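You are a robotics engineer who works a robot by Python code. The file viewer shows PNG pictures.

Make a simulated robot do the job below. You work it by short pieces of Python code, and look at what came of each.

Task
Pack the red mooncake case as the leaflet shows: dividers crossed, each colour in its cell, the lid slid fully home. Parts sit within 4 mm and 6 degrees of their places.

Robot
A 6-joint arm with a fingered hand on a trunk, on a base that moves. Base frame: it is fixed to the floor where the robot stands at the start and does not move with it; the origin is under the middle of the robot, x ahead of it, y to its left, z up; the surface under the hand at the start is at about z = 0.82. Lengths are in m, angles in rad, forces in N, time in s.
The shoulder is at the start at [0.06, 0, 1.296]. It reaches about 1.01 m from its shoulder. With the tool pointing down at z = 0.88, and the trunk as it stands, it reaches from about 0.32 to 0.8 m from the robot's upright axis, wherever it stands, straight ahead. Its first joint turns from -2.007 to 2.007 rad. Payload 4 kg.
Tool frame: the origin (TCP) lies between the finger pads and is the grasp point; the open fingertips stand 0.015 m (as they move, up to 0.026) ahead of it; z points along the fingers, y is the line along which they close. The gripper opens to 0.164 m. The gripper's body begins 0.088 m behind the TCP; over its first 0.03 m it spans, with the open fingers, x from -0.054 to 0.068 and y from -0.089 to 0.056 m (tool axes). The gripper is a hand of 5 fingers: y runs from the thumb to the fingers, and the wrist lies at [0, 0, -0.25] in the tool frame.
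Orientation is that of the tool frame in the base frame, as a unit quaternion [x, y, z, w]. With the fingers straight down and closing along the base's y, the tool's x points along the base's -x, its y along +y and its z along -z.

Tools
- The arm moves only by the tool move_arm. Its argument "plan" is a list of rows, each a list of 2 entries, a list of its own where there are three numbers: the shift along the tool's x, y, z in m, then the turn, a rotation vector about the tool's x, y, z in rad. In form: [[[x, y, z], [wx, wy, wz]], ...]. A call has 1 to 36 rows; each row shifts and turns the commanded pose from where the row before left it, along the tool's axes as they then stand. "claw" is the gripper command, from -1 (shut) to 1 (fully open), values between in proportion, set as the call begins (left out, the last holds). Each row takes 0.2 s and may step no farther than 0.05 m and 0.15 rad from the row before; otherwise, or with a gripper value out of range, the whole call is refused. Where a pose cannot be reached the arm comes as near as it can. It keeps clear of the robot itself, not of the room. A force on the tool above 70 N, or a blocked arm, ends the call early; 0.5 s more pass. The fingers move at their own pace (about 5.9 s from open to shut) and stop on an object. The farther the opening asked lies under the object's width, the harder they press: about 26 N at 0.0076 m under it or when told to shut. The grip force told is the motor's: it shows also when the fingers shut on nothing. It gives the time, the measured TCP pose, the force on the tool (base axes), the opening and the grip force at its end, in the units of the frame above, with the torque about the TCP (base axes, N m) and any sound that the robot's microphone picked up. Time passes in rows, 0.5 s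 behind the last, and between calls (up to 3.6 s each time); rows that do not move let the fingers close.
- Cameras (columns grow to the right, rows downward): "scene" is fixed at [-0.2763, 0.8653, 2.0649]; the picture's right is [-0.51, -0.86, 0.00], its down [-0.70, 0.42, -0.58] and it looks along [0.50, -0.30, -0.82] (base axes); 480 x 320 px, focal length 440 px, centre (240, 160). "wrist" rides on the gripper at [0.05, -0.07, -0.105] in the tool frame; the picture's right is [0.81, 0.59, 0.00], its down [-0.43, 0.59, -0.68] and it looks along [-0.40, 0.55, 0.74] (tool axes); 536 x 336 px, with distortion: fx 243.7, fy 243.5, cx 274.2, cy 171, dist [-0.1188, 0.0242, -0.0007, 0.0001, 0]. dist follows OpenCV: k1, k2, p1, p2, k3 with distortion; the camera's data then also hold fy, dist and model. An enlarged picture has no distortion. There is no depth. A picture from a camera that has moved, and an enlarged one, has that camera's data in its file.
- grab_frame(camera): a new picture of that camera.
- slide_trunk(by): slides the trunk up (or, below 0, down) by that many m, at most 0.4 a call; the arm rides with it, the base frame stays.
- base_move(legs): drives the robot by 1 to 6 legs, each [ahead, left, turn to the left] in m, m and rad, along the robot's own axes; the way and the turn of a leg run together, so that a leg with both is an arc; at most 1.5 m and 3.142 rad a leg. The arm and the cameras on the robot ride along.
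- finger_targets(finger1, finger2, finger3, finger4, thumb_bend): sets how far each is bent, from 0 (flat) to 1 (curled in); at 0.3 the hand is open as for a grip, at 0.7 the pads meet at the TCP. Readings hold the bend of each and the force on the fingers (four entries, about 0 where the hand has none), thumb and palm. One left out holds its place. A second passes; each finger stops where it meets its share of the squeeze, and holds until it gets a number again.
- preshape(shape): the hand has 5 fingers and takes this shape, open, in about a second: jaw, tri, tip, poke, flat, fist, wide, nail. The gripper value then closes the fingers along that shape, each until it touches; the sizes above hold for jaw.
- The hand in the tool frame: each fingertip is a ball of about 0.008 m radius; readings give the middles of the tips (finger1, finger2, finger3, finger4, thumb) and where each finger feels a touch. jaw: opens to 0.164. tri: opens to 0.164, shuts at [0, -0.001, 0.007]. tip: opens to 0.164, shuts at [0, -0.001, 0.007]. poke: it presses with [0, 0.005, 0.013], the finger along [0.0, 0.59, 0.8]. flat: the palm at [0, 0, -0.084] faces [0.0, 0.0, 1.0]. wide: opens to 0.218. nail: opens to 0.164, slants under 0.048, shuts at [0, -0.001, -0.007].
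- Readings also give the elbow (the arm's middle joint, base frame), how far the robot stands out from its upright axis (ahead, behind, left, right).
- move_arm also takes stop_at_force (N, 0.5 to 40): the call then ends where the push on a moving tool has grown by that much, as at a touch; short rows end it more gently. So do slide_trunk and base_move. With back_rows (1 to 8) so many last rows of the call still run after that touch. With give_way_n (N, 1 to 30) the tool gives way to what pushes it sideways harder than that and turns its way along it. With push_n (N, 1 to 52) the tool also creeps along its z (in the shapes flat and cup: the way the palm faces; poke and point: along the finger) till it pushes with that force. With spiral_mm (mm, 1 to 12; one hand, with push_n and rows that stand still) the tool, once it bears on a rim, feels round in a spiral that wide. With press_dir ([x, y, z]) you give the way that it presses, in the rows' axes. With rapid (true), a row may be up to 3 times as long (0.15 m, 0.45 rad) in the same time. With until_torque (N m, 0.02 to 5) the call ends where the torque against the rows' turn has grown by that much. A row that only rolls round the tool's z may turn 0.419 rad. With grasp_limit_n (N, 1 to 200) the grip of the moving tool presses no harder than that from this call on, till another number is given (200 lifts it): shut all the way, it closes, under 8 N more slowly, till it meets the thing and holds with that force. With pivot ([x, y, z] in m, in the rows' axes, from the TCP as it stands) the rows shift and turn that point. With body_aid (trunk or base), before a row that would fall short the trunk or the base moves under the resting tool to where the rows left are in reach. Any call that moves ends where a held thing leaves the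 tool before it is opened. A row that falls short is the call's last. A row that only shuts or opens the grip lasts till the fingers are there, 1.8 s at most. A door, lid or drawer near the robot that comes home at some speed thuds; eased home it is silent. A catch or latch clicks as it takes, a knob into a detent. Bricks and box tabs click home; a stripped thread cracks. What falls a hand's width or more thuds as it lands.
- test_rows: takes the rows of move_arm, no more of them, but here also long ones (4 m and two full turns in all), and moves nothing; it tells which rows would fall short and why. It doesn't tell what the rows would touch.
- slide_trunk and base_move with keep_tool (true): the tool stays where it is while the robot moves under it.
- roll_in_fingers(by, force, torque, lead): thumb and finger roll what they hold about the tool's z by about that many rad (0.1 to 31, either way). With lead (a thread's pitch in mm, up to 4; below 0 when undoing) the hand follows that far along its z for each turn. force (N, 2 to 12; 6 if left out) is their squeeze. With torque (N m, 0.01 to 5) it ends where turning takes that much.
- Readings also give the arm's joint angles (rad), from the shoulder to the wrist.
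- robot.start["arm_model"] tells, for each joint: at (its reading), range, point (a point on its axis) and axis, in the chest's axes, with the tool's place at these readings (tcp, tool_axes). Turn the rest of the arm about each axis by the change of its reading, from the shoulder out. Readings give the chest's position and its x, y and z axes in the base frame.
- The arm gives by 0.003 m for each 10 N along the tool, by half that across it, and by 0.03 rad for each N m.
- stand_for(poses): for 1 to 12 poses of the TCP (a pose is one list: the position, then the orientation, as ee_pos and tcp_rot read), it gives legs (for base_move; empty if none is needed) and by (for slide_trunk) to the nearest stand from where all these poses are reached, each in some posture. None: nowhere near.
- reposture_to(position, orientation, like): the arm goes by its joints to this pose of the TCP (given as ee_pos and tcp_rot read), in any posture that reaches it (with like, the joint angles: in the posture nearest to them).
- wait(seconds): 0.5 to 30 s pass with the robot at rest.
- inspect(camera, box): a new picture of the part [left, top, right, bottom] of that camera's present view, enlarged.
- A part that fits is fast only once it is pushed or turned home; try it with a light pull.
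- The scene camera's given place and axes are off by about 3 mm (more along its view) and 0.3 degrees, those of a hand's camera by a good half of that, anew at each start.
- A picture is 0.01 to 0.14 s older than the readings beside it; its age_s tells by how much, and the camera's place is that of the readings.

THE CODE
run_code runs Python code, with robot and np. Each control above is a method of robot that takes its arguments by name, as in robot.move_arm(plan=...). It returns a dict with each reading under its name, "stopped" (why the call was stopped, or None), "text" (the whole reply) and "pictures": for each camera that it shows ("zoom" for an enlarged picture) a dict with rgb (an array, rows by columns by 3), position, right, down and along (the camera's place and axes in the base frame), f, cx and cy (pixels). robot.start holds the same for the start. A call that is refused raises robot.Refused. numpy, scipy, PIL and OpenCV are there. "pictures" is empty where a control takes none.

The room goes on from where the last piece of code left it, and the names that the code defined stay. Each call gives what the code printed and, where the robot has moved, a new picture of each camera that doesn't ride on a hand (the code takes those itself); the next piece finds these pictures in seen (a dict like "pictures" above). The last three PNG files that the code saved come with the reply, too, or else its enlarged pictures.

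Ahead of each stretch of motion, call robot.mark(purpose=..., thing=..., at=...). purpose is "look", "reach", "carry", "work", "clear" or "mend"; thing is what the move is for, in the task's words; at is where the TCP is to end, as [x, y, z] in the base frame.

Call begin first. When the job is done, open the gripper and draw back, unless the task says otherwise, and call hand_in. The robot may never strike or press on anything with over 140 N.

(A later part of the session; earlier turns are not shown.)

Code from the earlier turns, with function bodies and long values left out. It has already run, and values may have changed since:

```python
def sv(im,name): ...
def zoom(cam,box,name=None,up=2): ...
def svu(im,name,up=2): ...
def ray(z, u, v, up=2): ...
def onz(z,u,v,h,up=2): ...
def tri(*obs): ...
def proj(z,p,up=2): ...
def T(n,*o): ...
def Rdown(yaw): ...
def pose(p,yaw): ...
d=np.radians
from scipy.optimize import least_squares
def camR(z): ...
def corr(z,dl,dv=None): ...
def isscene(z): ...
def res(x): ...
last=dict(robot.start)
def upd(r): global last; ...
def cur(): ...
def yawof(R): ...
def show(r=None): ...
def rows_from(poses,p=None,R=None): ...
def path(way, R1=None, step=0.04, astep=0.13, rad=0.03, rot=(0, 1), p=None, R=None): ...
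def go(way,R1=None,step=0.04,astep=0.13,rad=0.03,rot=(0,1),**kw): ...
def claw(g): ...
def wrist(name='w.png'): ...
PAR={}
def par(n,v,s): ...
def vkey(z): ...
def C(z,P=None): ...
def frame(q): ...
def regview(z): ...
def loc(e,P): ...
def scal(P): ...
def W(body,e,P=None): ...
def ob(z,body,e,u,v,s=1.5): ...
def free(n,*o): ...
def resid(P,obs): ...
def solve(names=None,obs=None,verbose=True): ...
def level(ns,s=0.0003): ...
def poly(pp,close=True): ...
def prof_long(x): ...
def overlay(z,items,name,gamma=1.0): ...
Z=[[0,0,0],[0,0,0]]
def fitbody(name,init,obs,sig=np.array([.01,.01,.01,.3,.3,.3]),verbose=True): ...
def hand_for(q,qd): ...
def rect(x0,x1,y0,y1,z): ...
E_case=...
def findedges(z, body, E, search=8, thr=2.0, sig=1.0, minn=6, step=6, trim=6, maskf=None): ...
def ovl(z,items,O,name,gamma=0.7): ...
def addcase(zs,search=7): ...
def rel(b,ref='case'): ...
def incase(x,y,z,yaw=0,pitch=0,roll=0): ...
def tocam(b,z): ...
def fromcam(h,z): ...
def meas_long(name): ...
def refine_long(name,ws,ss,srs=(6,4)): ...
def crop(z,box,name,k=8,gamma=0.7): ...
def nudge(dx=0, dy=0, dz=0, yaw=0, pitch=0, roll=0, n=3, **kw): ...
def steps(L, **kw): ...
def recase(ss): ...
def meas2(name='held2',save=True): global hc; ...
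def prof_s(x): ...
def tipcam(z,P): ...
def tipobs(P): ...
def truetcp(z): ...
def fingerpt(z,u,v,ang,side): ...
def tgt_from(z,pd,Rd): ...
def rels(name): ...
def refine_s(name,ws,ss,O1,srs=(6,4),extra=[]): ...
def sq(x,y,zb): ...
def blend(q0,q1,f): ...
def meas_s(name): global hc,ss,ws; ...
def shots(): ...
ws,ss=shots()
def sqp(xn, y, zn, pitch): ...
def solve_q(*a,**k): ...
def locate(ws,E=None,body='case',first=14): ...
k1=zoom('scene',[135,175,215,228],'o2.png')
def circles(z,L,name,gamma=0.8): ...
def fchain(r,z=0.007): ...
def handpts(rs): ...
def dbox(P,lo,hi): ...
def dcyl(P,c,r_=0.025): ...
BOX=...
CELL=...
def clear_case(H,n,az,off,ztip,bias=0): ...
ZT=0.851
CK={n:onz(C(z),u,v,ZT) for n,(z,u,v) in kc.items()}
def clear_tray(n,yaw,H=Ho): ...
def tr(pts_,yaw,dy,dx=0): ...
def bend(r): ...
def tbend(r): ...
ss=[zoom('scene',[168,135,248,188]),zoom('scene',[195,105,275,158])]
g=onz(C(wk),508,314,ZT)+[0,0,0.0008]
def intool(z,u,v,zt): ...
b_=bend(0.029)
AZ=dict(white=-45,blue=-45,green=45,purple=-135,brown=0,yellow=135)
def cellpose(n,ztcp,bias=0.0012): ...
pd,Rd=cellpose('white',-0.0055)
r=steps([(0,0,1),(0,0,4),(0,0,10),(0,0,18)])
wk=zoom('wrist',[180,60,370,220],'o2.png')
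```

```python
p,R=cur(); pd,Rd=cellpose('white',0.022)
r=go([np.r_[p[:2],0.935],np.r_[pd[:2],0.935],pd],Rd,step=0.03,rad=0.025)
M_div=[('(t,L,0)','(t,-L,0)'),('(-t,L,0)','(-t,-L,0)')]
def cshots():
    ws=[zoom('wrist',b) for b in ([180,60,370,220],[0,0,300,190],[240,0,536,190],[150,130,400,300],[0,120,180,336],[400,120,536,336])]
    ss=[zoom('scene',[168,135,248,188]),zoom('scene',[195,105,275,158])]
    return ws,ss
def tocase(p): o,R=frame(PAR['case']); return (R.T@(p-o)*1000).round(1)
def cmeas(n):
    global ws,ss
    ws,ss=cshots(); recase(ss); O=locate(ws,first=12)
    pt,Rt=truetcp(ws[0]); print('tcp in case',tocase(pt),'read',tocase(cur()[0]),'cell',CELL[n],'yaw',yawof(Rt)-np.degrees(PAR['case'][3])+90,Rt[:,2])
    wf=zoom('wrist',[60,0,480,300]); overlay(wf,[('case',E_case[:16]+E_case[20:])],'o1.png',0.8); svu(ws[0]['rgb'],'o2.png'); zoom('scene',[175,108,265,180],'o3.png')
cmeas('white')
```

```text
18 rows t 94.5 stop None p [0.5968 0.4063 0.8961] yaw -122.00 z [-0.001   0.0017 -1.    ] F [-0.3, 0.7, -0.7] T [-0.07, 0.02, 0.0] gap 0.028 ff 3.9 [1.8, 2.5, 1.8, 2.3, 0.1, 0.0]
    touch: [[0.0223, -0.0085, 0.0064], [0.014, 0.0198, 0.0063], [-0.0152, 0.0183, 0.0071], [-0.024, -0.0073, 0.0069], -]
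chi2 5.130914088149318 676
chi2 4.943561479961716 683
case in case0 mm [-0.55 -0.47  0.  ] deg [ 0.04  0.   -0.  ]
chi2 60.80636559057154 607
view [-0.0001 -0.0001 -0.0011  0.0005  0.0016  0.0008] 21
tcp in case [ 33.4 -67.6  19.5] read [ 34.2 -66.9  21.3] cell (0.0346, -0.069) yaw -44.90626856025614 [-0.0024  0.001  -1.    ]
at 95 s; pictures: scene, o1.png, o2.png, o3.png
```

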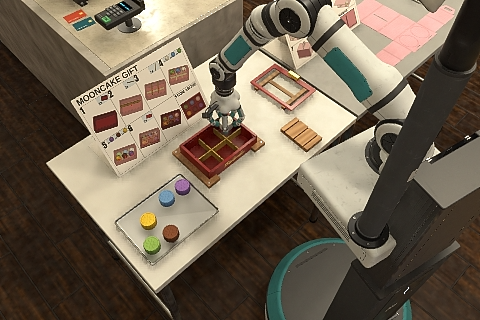

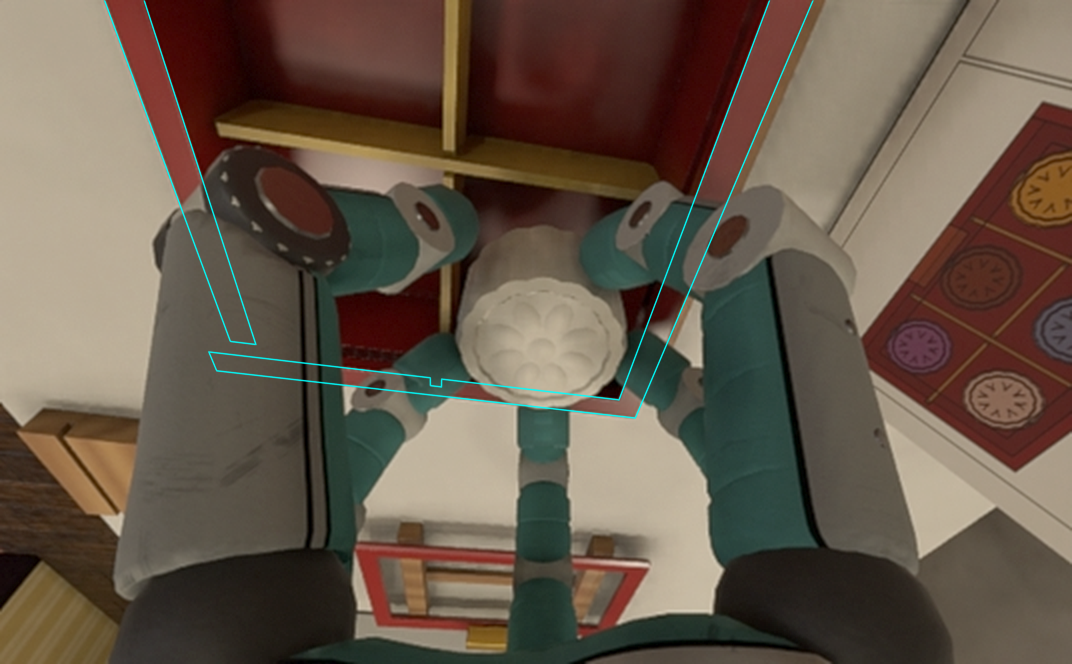

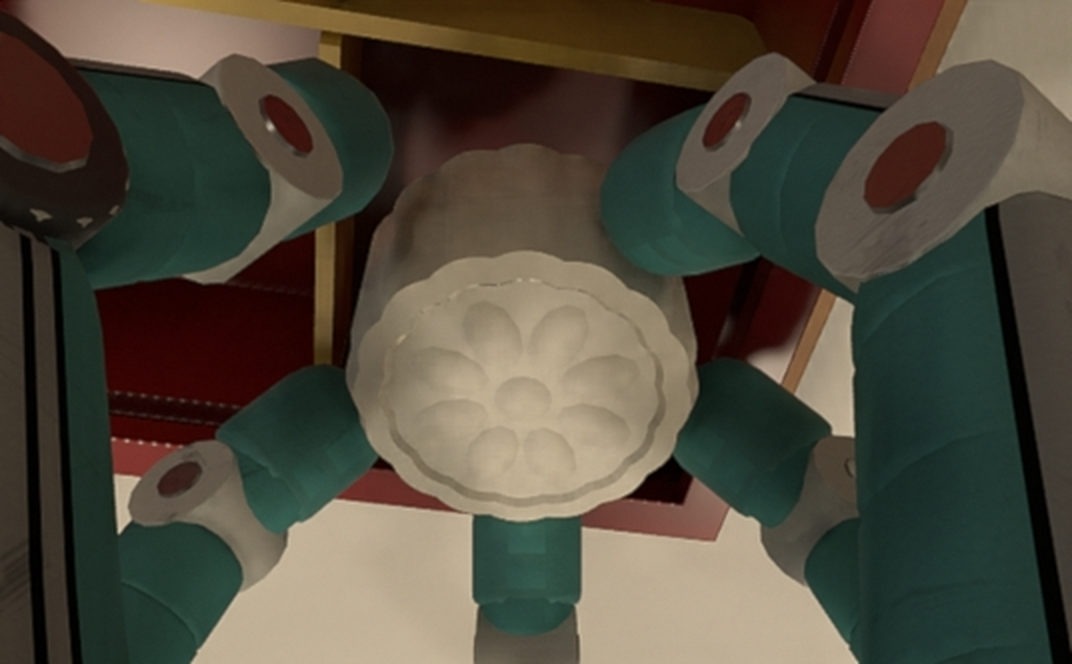

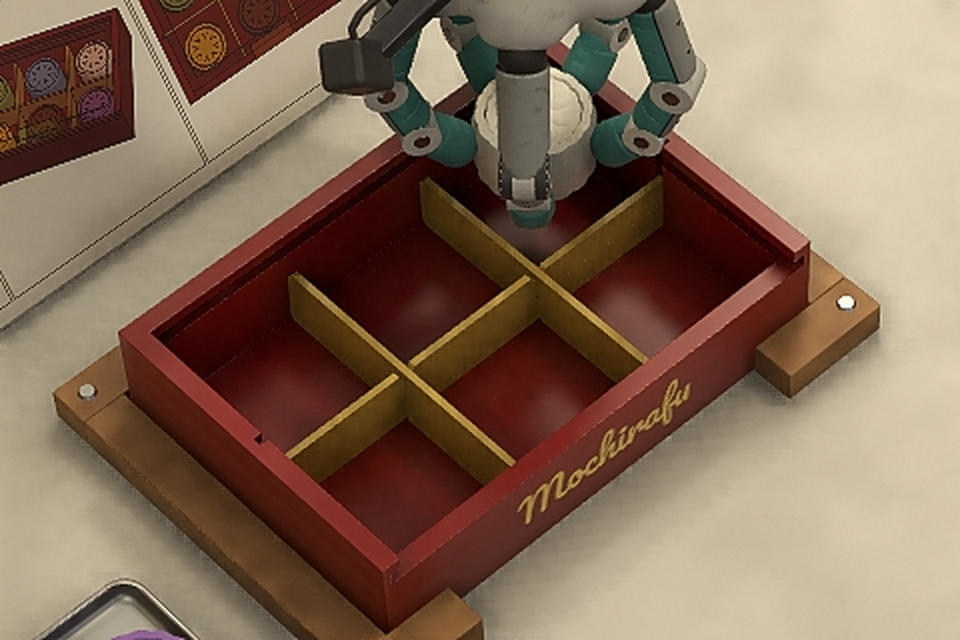

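```python
r=upd(robot.finger_targets(finger1=bend(0.028),finger4=bend(0.028),finger2=bend(0.057),finger3=bend(0.057))); show(); print(r['fingertips'])
wk=zoom('wrist',[180,60,370,220],'o2.png')
```

```text
t 95.6 stop None p [0.5966 0.4064 0.8962] yaw -122.00 z [ 0.0008  0.0027 -1.    ] F [0.0, 0.2, -0.8] T [-0.01, 0.02, 0.01] gap 0.0275 ff 2.6 [3.1, 0.1, 0.0, 3.0, 0.1, 0.0]
    touch: [[0.023, -0.0078, 0.0074], -, -, [-0.0232, -0.0067, 0.0083], -]
[[0.0292, -0.0092, 0.0077], [0.0239, 0.0318, 0.0084], [-0.0228, 0.033, 0.0073], [-0.0271, -0.0095, 0.0086], [-0.0006, -0.0415, 0.0061]]
at 96 s; pictures: scene, o2.png
```

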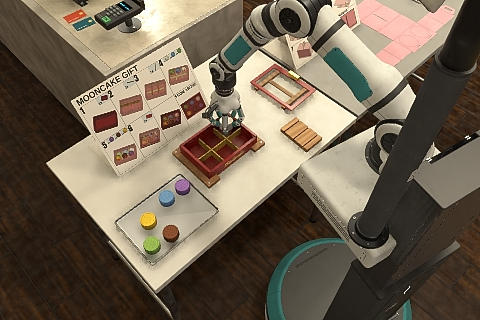

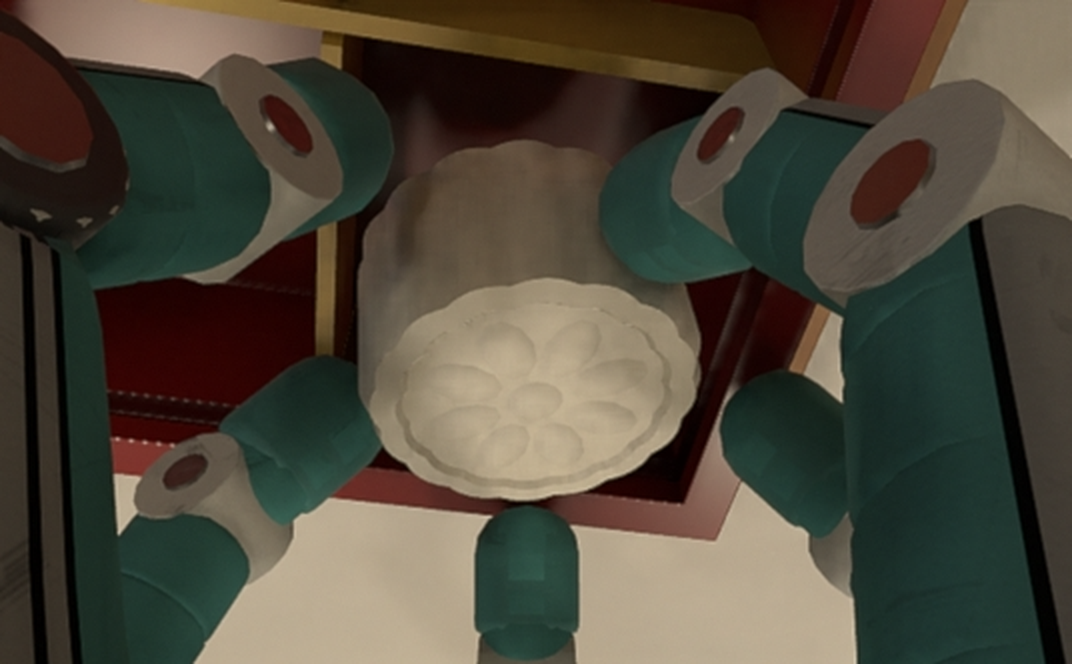

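```python
def fitcake(z,toppts,botpts,ctr,rt=0.0231,rb=0.0232,h=0.0295):
    c=tipcam(z,PAR)
    def f(x):
        n=np.array([x[3],x[4],1.]); n/=np.linalg.norm(n); out=[]
        for P_,o_,r_ in ((toppts,x[:3],rt),(botpts,x[:3]+n*h,rb)):
            for u,v in P_:
                o,dr=ray(c,u,v); q=o+dr*((o_-o)@n)/(dr@n); out.append((np.linalg.norm(q-o_)-r_)/0.0003)
        out+=list((proj(c,x[:3])-ctr)/2)
        return out
    s=least_squares(f,[0,0,0,0,0],x_scale=[.001]*3+[.05]*2); x=s.x
    n=np.array([x[3],x[4],1.]); n/=np.linalg.norm(n)
    print('top',(x[:3]*1000).round(1),'axis',n,'tilt',np.degrees(np.arccos(n[2])).round(1),s.cost); return x[:3],n
fitcake(wk,[(356,385),(522,251),(693,385),(525,521),(400,297),(650,295),(655,468),(400,472)],[(525,144),(460,157),(590,158)],(523,399))
ck=fitcake(wk,[(372,405),(545,279),(696,375),(522,501),(412,322),(640,300),(662,447),(420,478)],[(525,140),(410,178),(365,240),(600,160)],(535,402))
print(robot.test_rows(plan=[Z])['text'])
wk=zoom('wrist',[180,60,370,220],'o2.png'); sc_=zoom('scene',[195,100,255,140],'o3.png')
```

```text
top [ 0.6 -0.8 -0.9] axis [-0.0077  0.0039  1.    ] tilt 0.5 5.0764152739565045
top [-0.2  2.5  2.1] axis [-0.0005 -0.1932  0.9812] tilt 11.1 6.088115459372528
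every row is in reach
fingertips at the last pose, as now bent (base frame): [[0.605, 0.434, 0.89], [0.637, 0.408, 0.889], [0.613, 0.367, 0.889], [0.574, 0.386, 0.889], [0.563, 0.426, 0.89]]
at 96 s; pictures: scene, o2.png, o3.png
```

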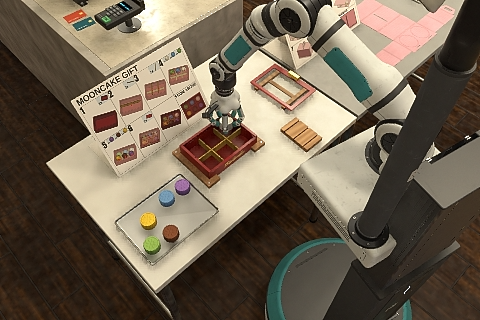

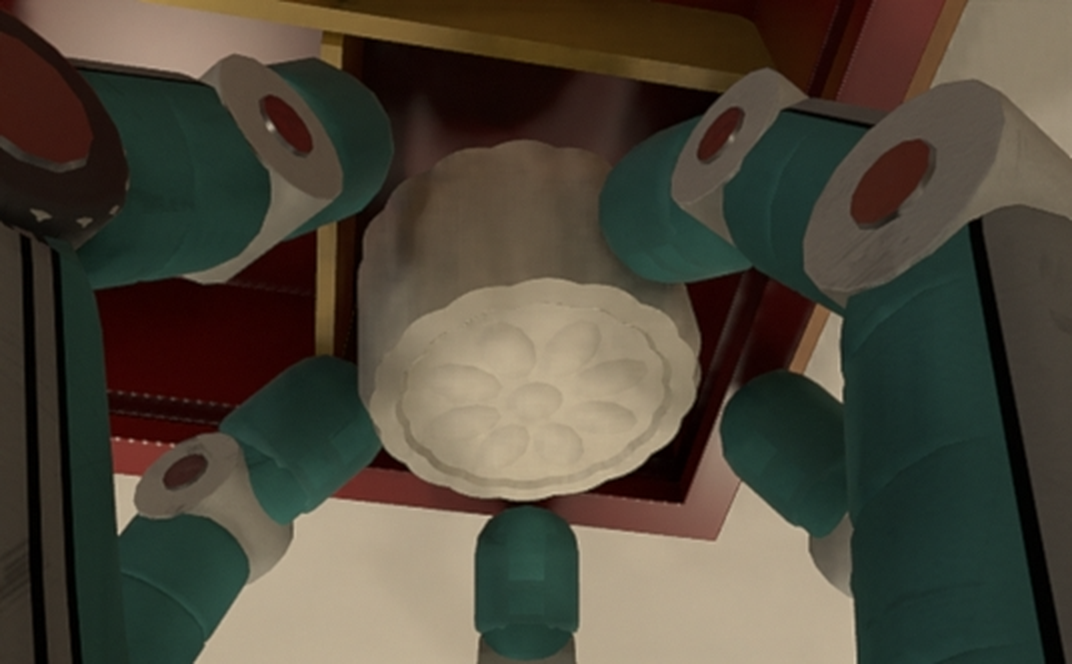

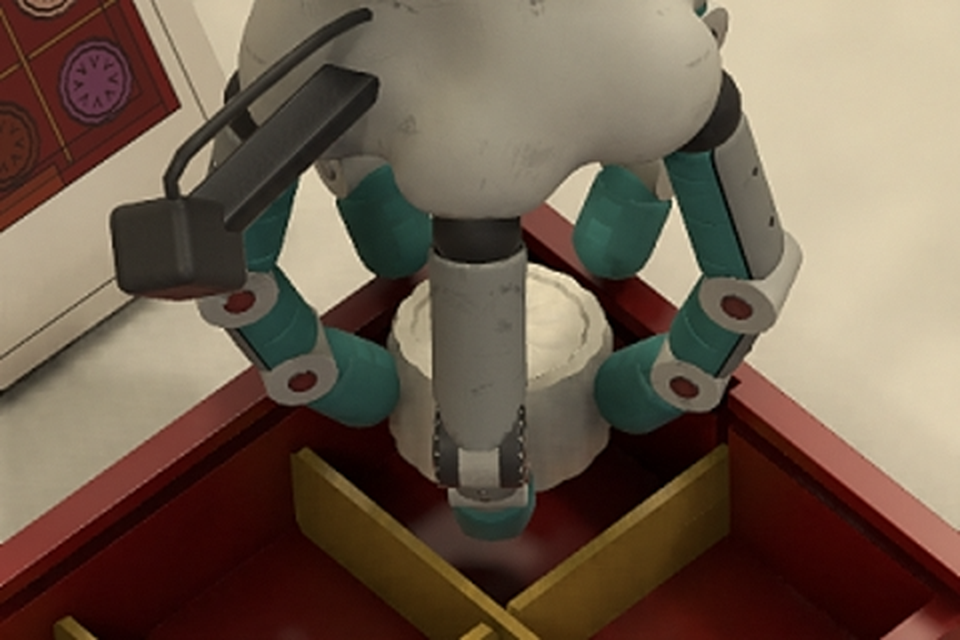

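```python
def tbend(r): return float(0.61-(r-0.0245)/0.274)
r=upd(robot.finger_targets(thumb_bend=tbend(0.033))); show(); print(r['fingertips'])
wk=zoom('wrist',[180,60,370,220],'o2.png')
```

```text
t 96.8 stop None p [0.5966 0.4064 0.8964] yaw -122.00 z [ 0.0008  0.0027 -1.    ] F [-1.1, -0.1, -1.1] T [-0.03, 0.0, 0.02] gap 0.0223 ff 0.0 [0.0, 0.1, 0.1, 0.0, 0.0, 0.0]
[[0.0272, -0.0088, 0.0062], [0.0311, 0.0418, 0.0067], [-0.0301, 0.0428, 0.0068], [-0.0272, -0.0089, 0.007], [-0.0006, -0.0347, 0.0065]]
at 97 s; pictures: scene, o2.png
```

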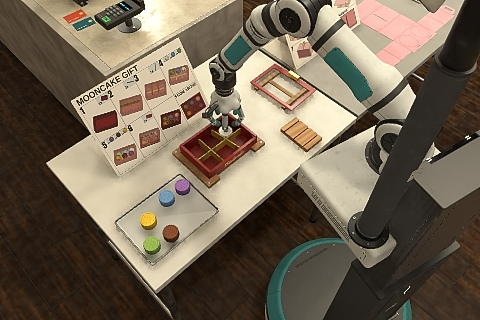

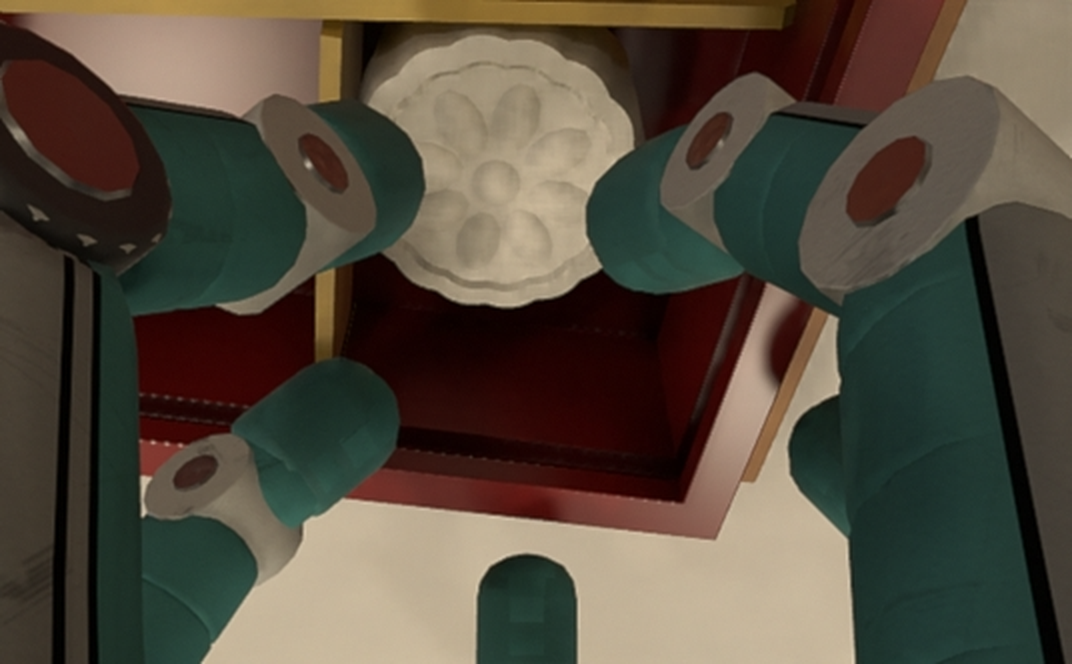

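```python
print(last['text'])
cmeas('white')
wf=zoom('wrist',[120,20,420,220],'o1.png'); sc_=zoom('scene',[190,108,260,160],'o3.png')
```

```text
time: 96.8
ee_pos: [0.5966, 0.4064, 0.8964]
tcp_rot: [0.875, 0.485, 0.001, -0.001]
force: [-1.1, -0.1, -1.1]
mean force: [0.0, 0.03, -0.17]
ft_torque: [-0.03, 0.0, 0.02]
finger_gap: 0.0223
finger_force: 0.0
shape: fingers
bend: [0.6, 0.49, 0.49, 0.6, 0.57]
finger forces: [0.0, 0.1, 0.1, 0.0, 0.0, 0.0]
fingertips: [[0.0272, -0.0088, 0.0062], [0.0311, 0.0418, 0.0067], [-0.0301, 0.0428, 0.0068], [-0.0272, -0.0089, 0.007], [-0.0006, -0.0347, 0.0065]]
joint angles: [-0.332, 0.96, 0.0, 1.607, 0.002, 0.572, 0.88]
elbow: [0.3574, 0.3239, 1.4649]
trunk travel left (down, up): [-0.824, 0.166]
robot x, y, heading: [-0.0029, 0.2258, -0.01]
stands out: [0.679, 0.308, 0.308, 0.308]
chest position: [0.0032, 0.2259, 1.2967]
chest axes: [[1.0, -0.0073, -0.0019], [0.0073, 1.0, -0.0017], [0.0019, 0.0016, 1.0]]
chi2 4.679395177946732 710
chi2 4.895856310124882 715
case in case0 mm [-0.56 -0.43  0.  ] deg [ 0.04  0.   -0.  ]
chi2 87.72402211588297 1003
view [-0.0005  0.0001 -0.0009 -0.0001  0.      0.0013] 23
tcp in case [ 33.2 -67.2  20.2] read [ 34.1 -66.8  21.6] cell (0.0346, -0.069) yaw -44.87844748608077 [-0.0005  0.0005 -1.    ]
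at 97 s; pictures: o2.png, o1.png, o3.png
```

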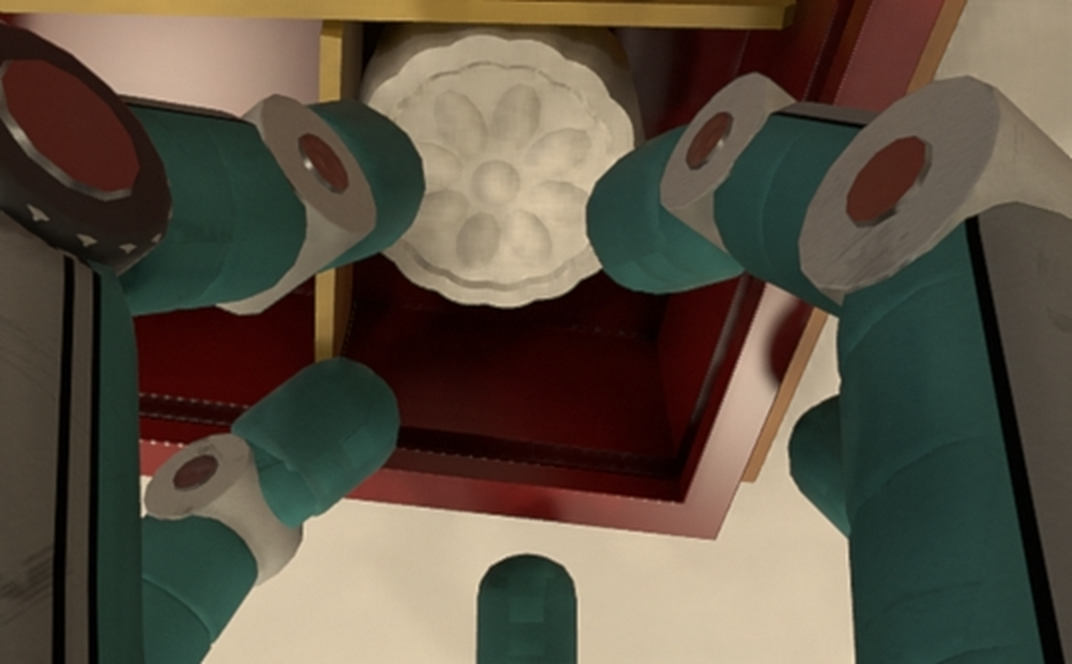

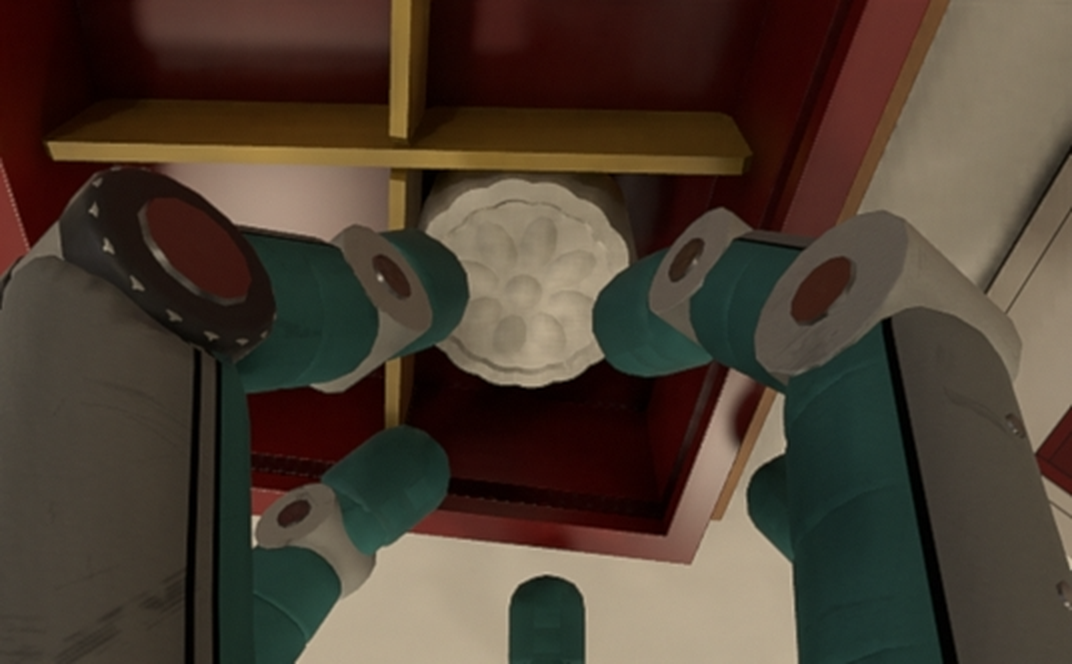

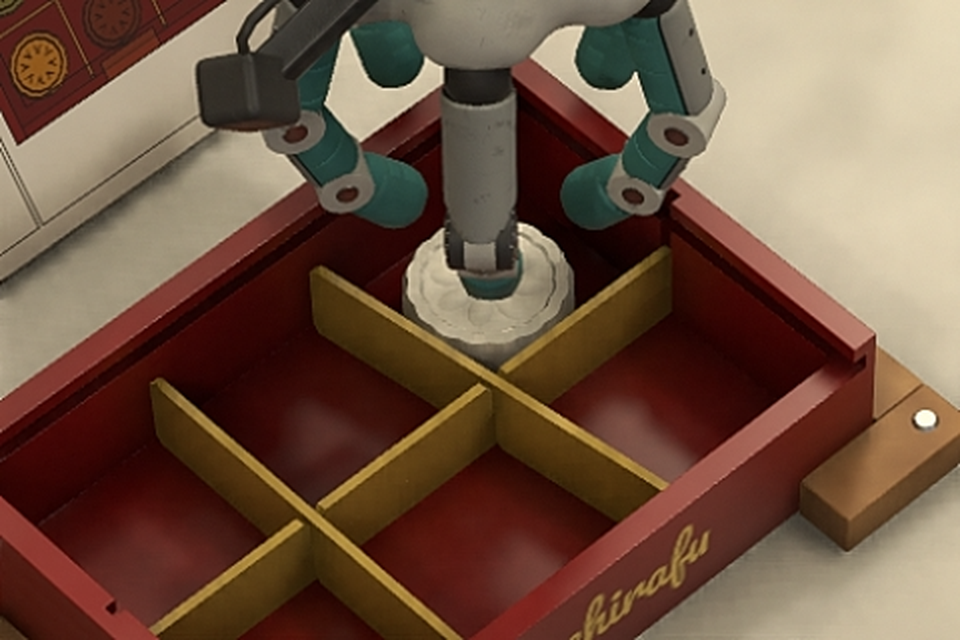

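```python
ZC=PAR['case'][2]-0.0497+0.0298
cw=tocase(onz(C(ws[0]),495,182,ZC)); print('cake',cw,tocase(onz(C(wf),523,291,ZC)))
ZD=PAR['case'][2]-0.0221
A,B=tocase(onz(C(wf),50,152,ZD)),tocase(onz(C(wf),743,166,ZD)); print(A,B,np.degrees(np.arctan2(*(B-A)[1::-1])))
circles(sc_,[(incase(*(cw/1000))[:3],0.0232)],'o1.png')
def clear_pose(H,pc,R,cakes=()):
    P=np.array(pc)+H[:,:3]@R.T
    D=np.min([dbox(P,*b) for b in BOX]+[dcyl(P,np.r_[CELL[m],-0.0197]) for m in cakes],axis=0)-H[:,3]
    return (np.array([D[H[:,4]==k].min() for k in range(5)])*1000).round(1)
H=handpts([0.016,0.063,0.063,0.016,0.016]); Rc_=Rdown(d(-135))
for xy in (cw[:2]/1000,np.array(CELL['white'])): print(clear_pose(H,np.r_[xy,-0.0055]+Rc_[:,1]*0.006,Rc_))
```

```text
cake [ 26.4 -55.6 -19.9] [ 26.5 -55.5 -19.9]
[-64.6 -43.1 -22.1] [ 64.3 -24.7 -22.1] 8.123879287001884
[5.4 8.5 3.1 9.1 7.6]
[ 5.5 16.7 16.5  5.5 18. ]
at 97 s; pictures: o1.png
```

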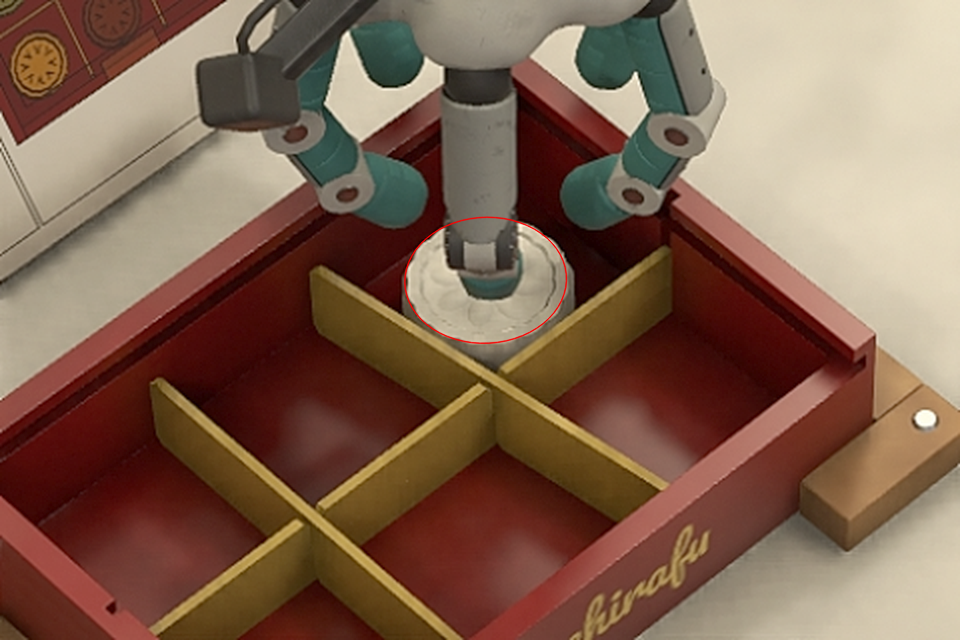

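```python
Rd=Rdown(PAR['case'][3]+d(-135))
robot.mark(purpose='mend',thing='white mooncake',at=list(map(float,incase(*CELL['white'],-0.0055)[:3]+Rd[:,1]*0.006)))
r=upd(robot.finger_targets(finger1=bend(0.016),finger4=bend(0.016),finger2=bend(0.062),finger3=bend(0.066),thumb_bend=tbend(0.0155))); show(); print(r['fingertips'])
pd,Rd2=tgt_from(ws[0],incase(cw[0]/1000,cw[1]/1000,0.018)[:3]+Rd[:,1]*0.006,Rd)
r=go([pd],Rd2,step=0.003); print(r['fingertips'])
cmeas('white')
```

```text
t 98.1 stop None p [0.5966 0.4064 0.8964] yaw -122.00 z [ 0.0008  0.0027 -1.    ] F [0.6, -0.1, -0.3] T [0.03, -0.02, 0.0] gap 0.008 ff 0.1 [0.1, 0.0, 0.0, 0.0, 0.1, 0.1]
[[0.0181, -0.0059, 0.0064], [0.0374, 0.0508, 0.0057], [-0.0391, 0.0552, 0.0071], [-0.0169, -0.005, 0.0067], [-0.0007, -0.0202, 0.0073]]
6 rows t 99.5 stop None p [0.5929 0.4104 0.8942] yaw -122.00 z [ 0.  0. -1.] F [0.1, 0.1, -0.5] T [0.03, 0.01, 0.01] gap 0.0068 ff 0.0 [0.1, 0.0, 0.1, 0.1, 0.0, 0.0]
[[0.0149, -0.0046, 0.0072], [0.0374, 0.0508, 0.0057], [-0.0391, 0.0552, 0.0071], [-0.0162, -0.005, 0.0072], [-0.0007, -0.0202, 0.0073]]
chi2 4.57410244106228 711
chi2 4.669741784016064 716
case in case0 mm [-0.55 -0.44  0.  ] deg [ 0.04  0.   -0.  ]
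chi2 59.56130103407767 887
view [-0.0001  0.      0.0005 -0.0008 -0.0002 -0.0011] 23
tcp in case [ 31.1 -62.1  18.2] read [ 31.4 -62.1  19.4] cell (0.0346, -0.069) yaw -44.92202042270256 [-0.0016  0.0003 -1.    ]
at 99 s; pictures: scene, o1.png, o2.png, o3.png
```

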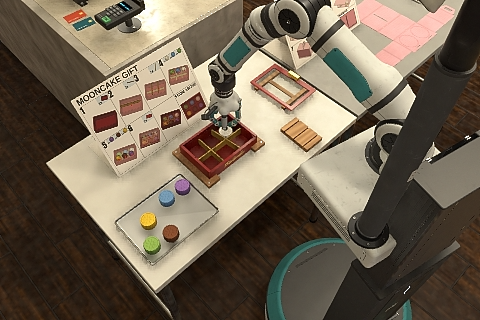

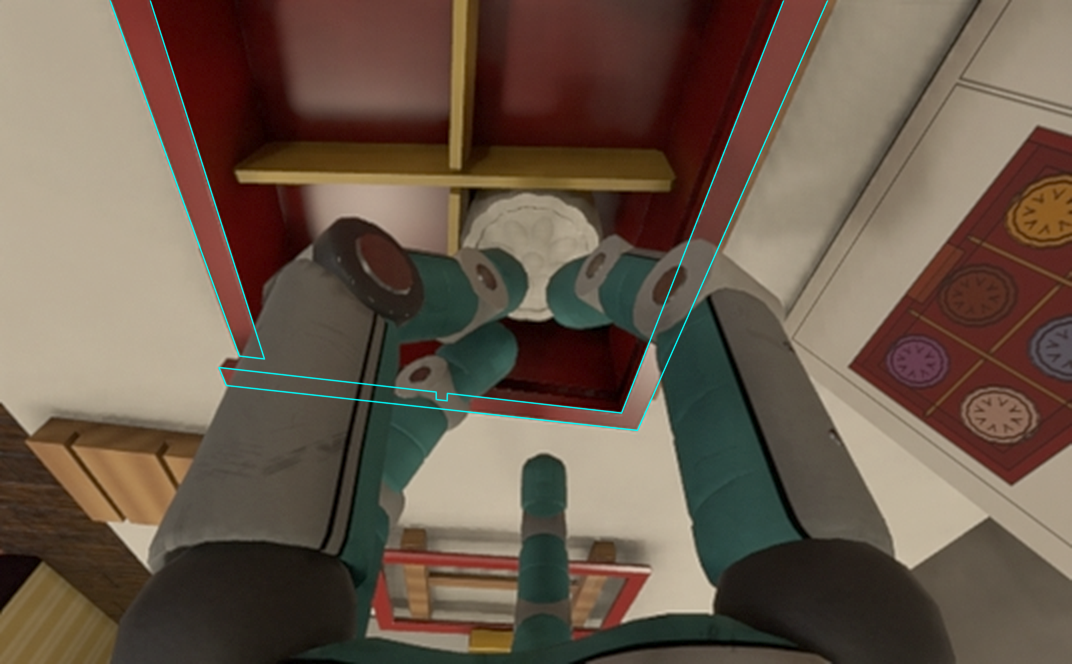

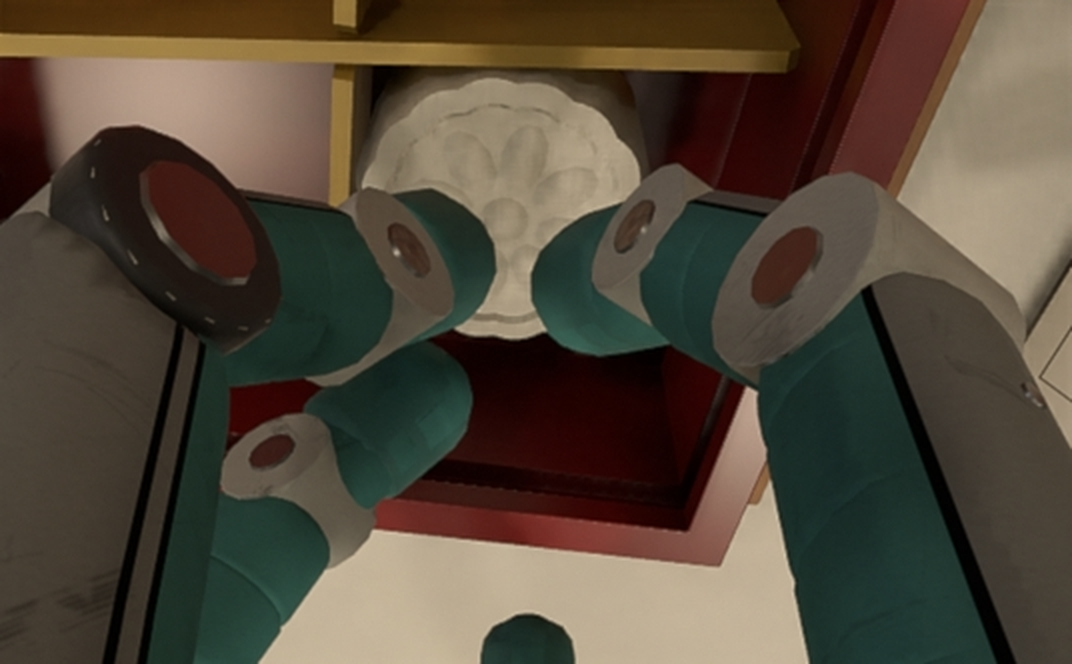

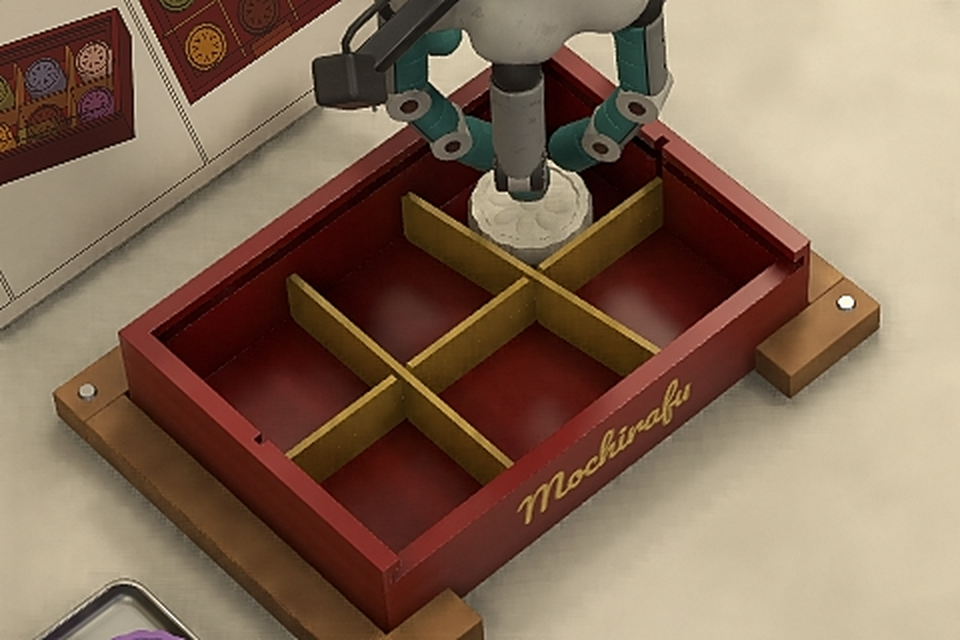

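```python
r=steps([(0,0.5,-z_) for z_ in (3,8,13,17,20,21.5,22.5,23.5,24.5,25.5,26.5)],stop_at_force=2.5)
cmeas('white')
```

```text
t 102.3 stop stopped in row 11: the force on the tool changed by as much as was asked; the commanded pose now lies on the row's line, as far along as the tool got p [0.5937 0.4124 0.8706] yaw -122.00 z [-0.001   0.0017 -1.    ] F [0.5, -0.1, 1.2] T [-0.02, 0.0, -0.01] gap 0.0067 ff 0.4 [0.2, 0.0, 0.0, 0.0, 0.4, 0.0]
    touch: [-, -, -, -, [0.0, -0.0211, 0.016]]
chi2 3.7988890334886563 675
chi2 4.179735777015277 683
case in case0 mm [-0.55 -0.44  0.  ] deg [ 0.04  0.   -0.  ]
chi2 41.52538445489509 916
view [-0.0004  0.0002 -0.001   0.0005  0.0007  0.0004] 20
tcp in case [ 31.  -59.8  -5.4] read [ 32.6 -60.3  -4.2] cell (0.0346, -0.069) yaw -44.97541205262445 [-0.0007  0.001  -1.    ]
at 102 s; pictures: scene, o1.png, o2.png, o3.png
```

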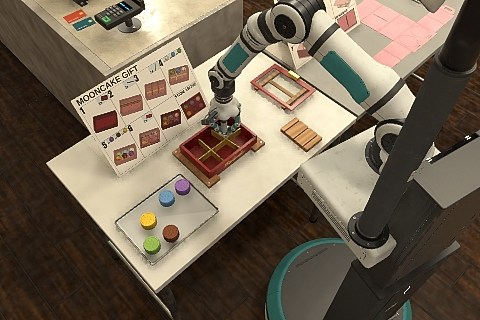

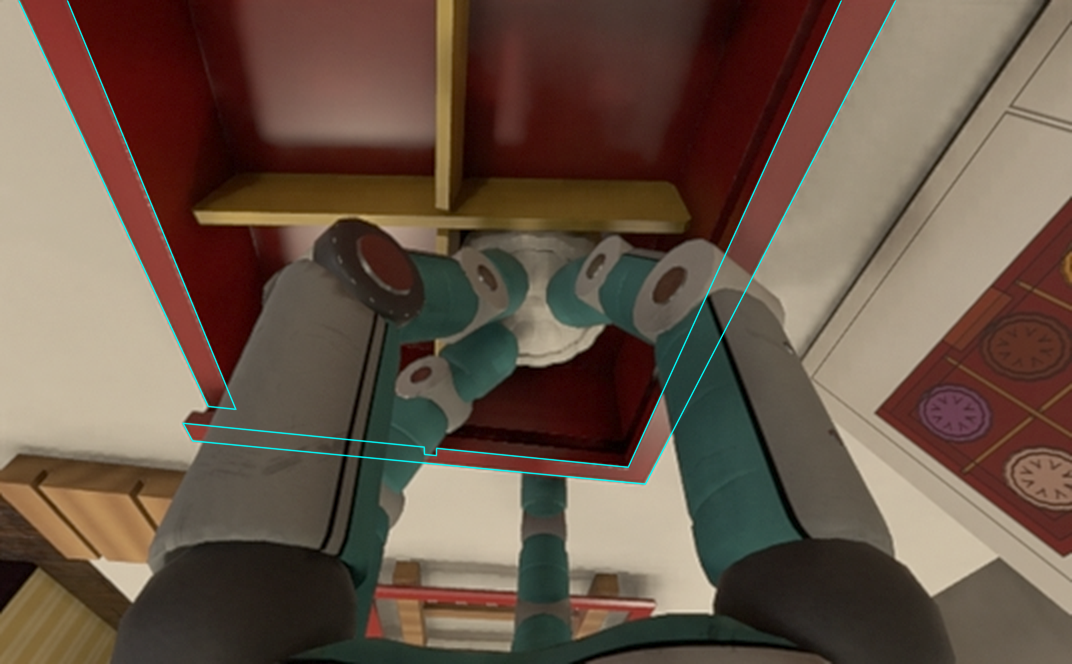

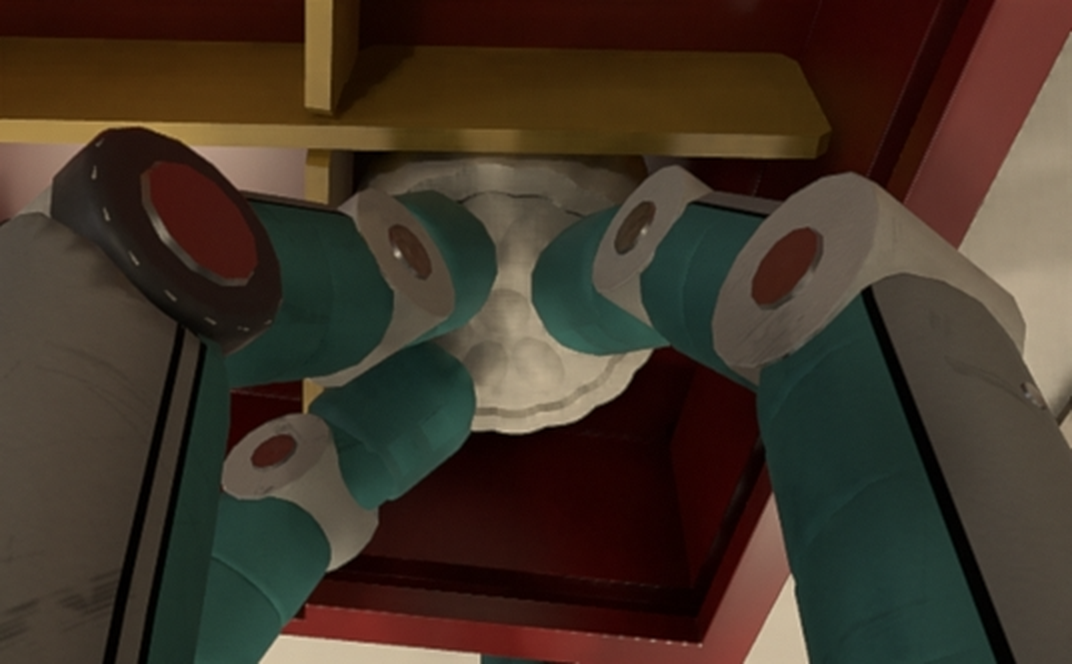

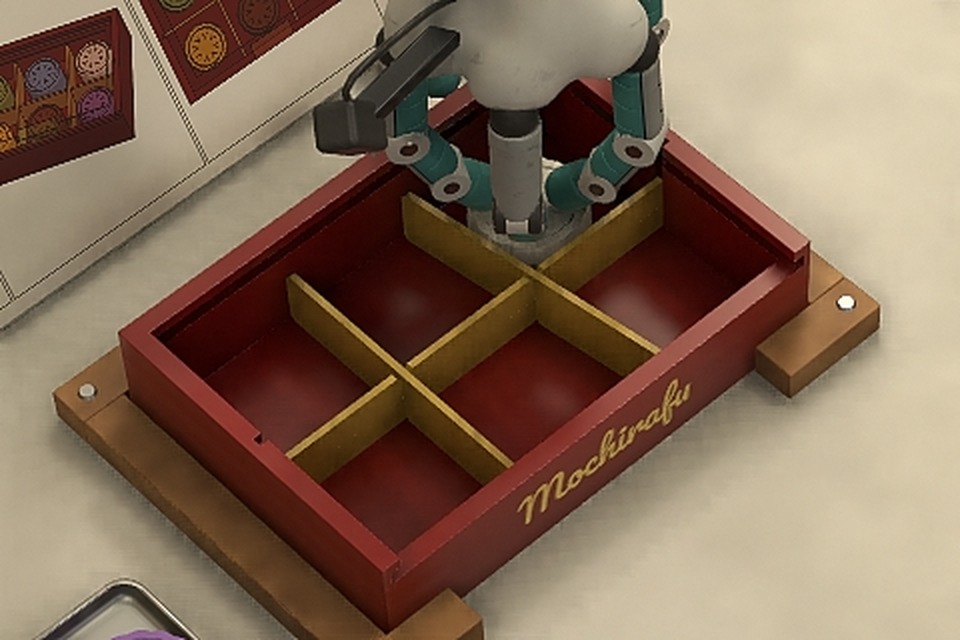

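```python
r=steps([(0,0,-0.5),(0,0,-0.8)]+[(8.2*f,-13.4*f,-0.8) for f in (0.08,0.22,0.4,0.6,0.78,0.92,1.0)],push_n=3)
print(r['text'][:200])
cmeas('white')
```

```text
t 104.6 stop None p [0.6039 0.4014 0.869 ] yaw -122.00 z [-0.0019  0.0035 -1.    ] F [0.1, 0.0, 3.1] T [-0.01, 0.04, -0.01] gap 0.0058 ff 1.2 [0.6, 0.0, 0.0, 2.3, 0.2, 0.0]
    touch: [[0.0139, -0.0037, 0.0162], -, -, [-0.0147, -0.0062, 0.0155], [0.0007, -0.0199, 0.0161]]
time: 104.6
ee_pos: [0.6039, 0.4014, 0.869]
tcp_rot: [0.875, 0.485, 0.0, -0.002]
force: [0.1, 0.0, 3.1]
ft_torque: [-0.01, 0.04, -0.01]
finger_gap: 0.0058
finger_force: 1.2
shape: fingers
bend: [0.66,
chi2 4.150353894869679 724
chi2 4.468404841063775 730
case in case0 mm [-0.55 -0.43  0.  ] deg [ 0.05  0.   -0.  ]
chi2 225.68709415780242 925
view [-0.0007 -0.0001 -0.0006 -0.0023  0.0004  0.0023] 21
tcp in case [ 39.  -73.1  -6.4] read [ 40.1 -73.3  -5.8] cell (0.0346, -0.069) yaw -44.83075948093966 [-0.003  -0.0017 -1.    ]
at 105 s; pictures: scene, o1.png, o2.png, o3.png
```

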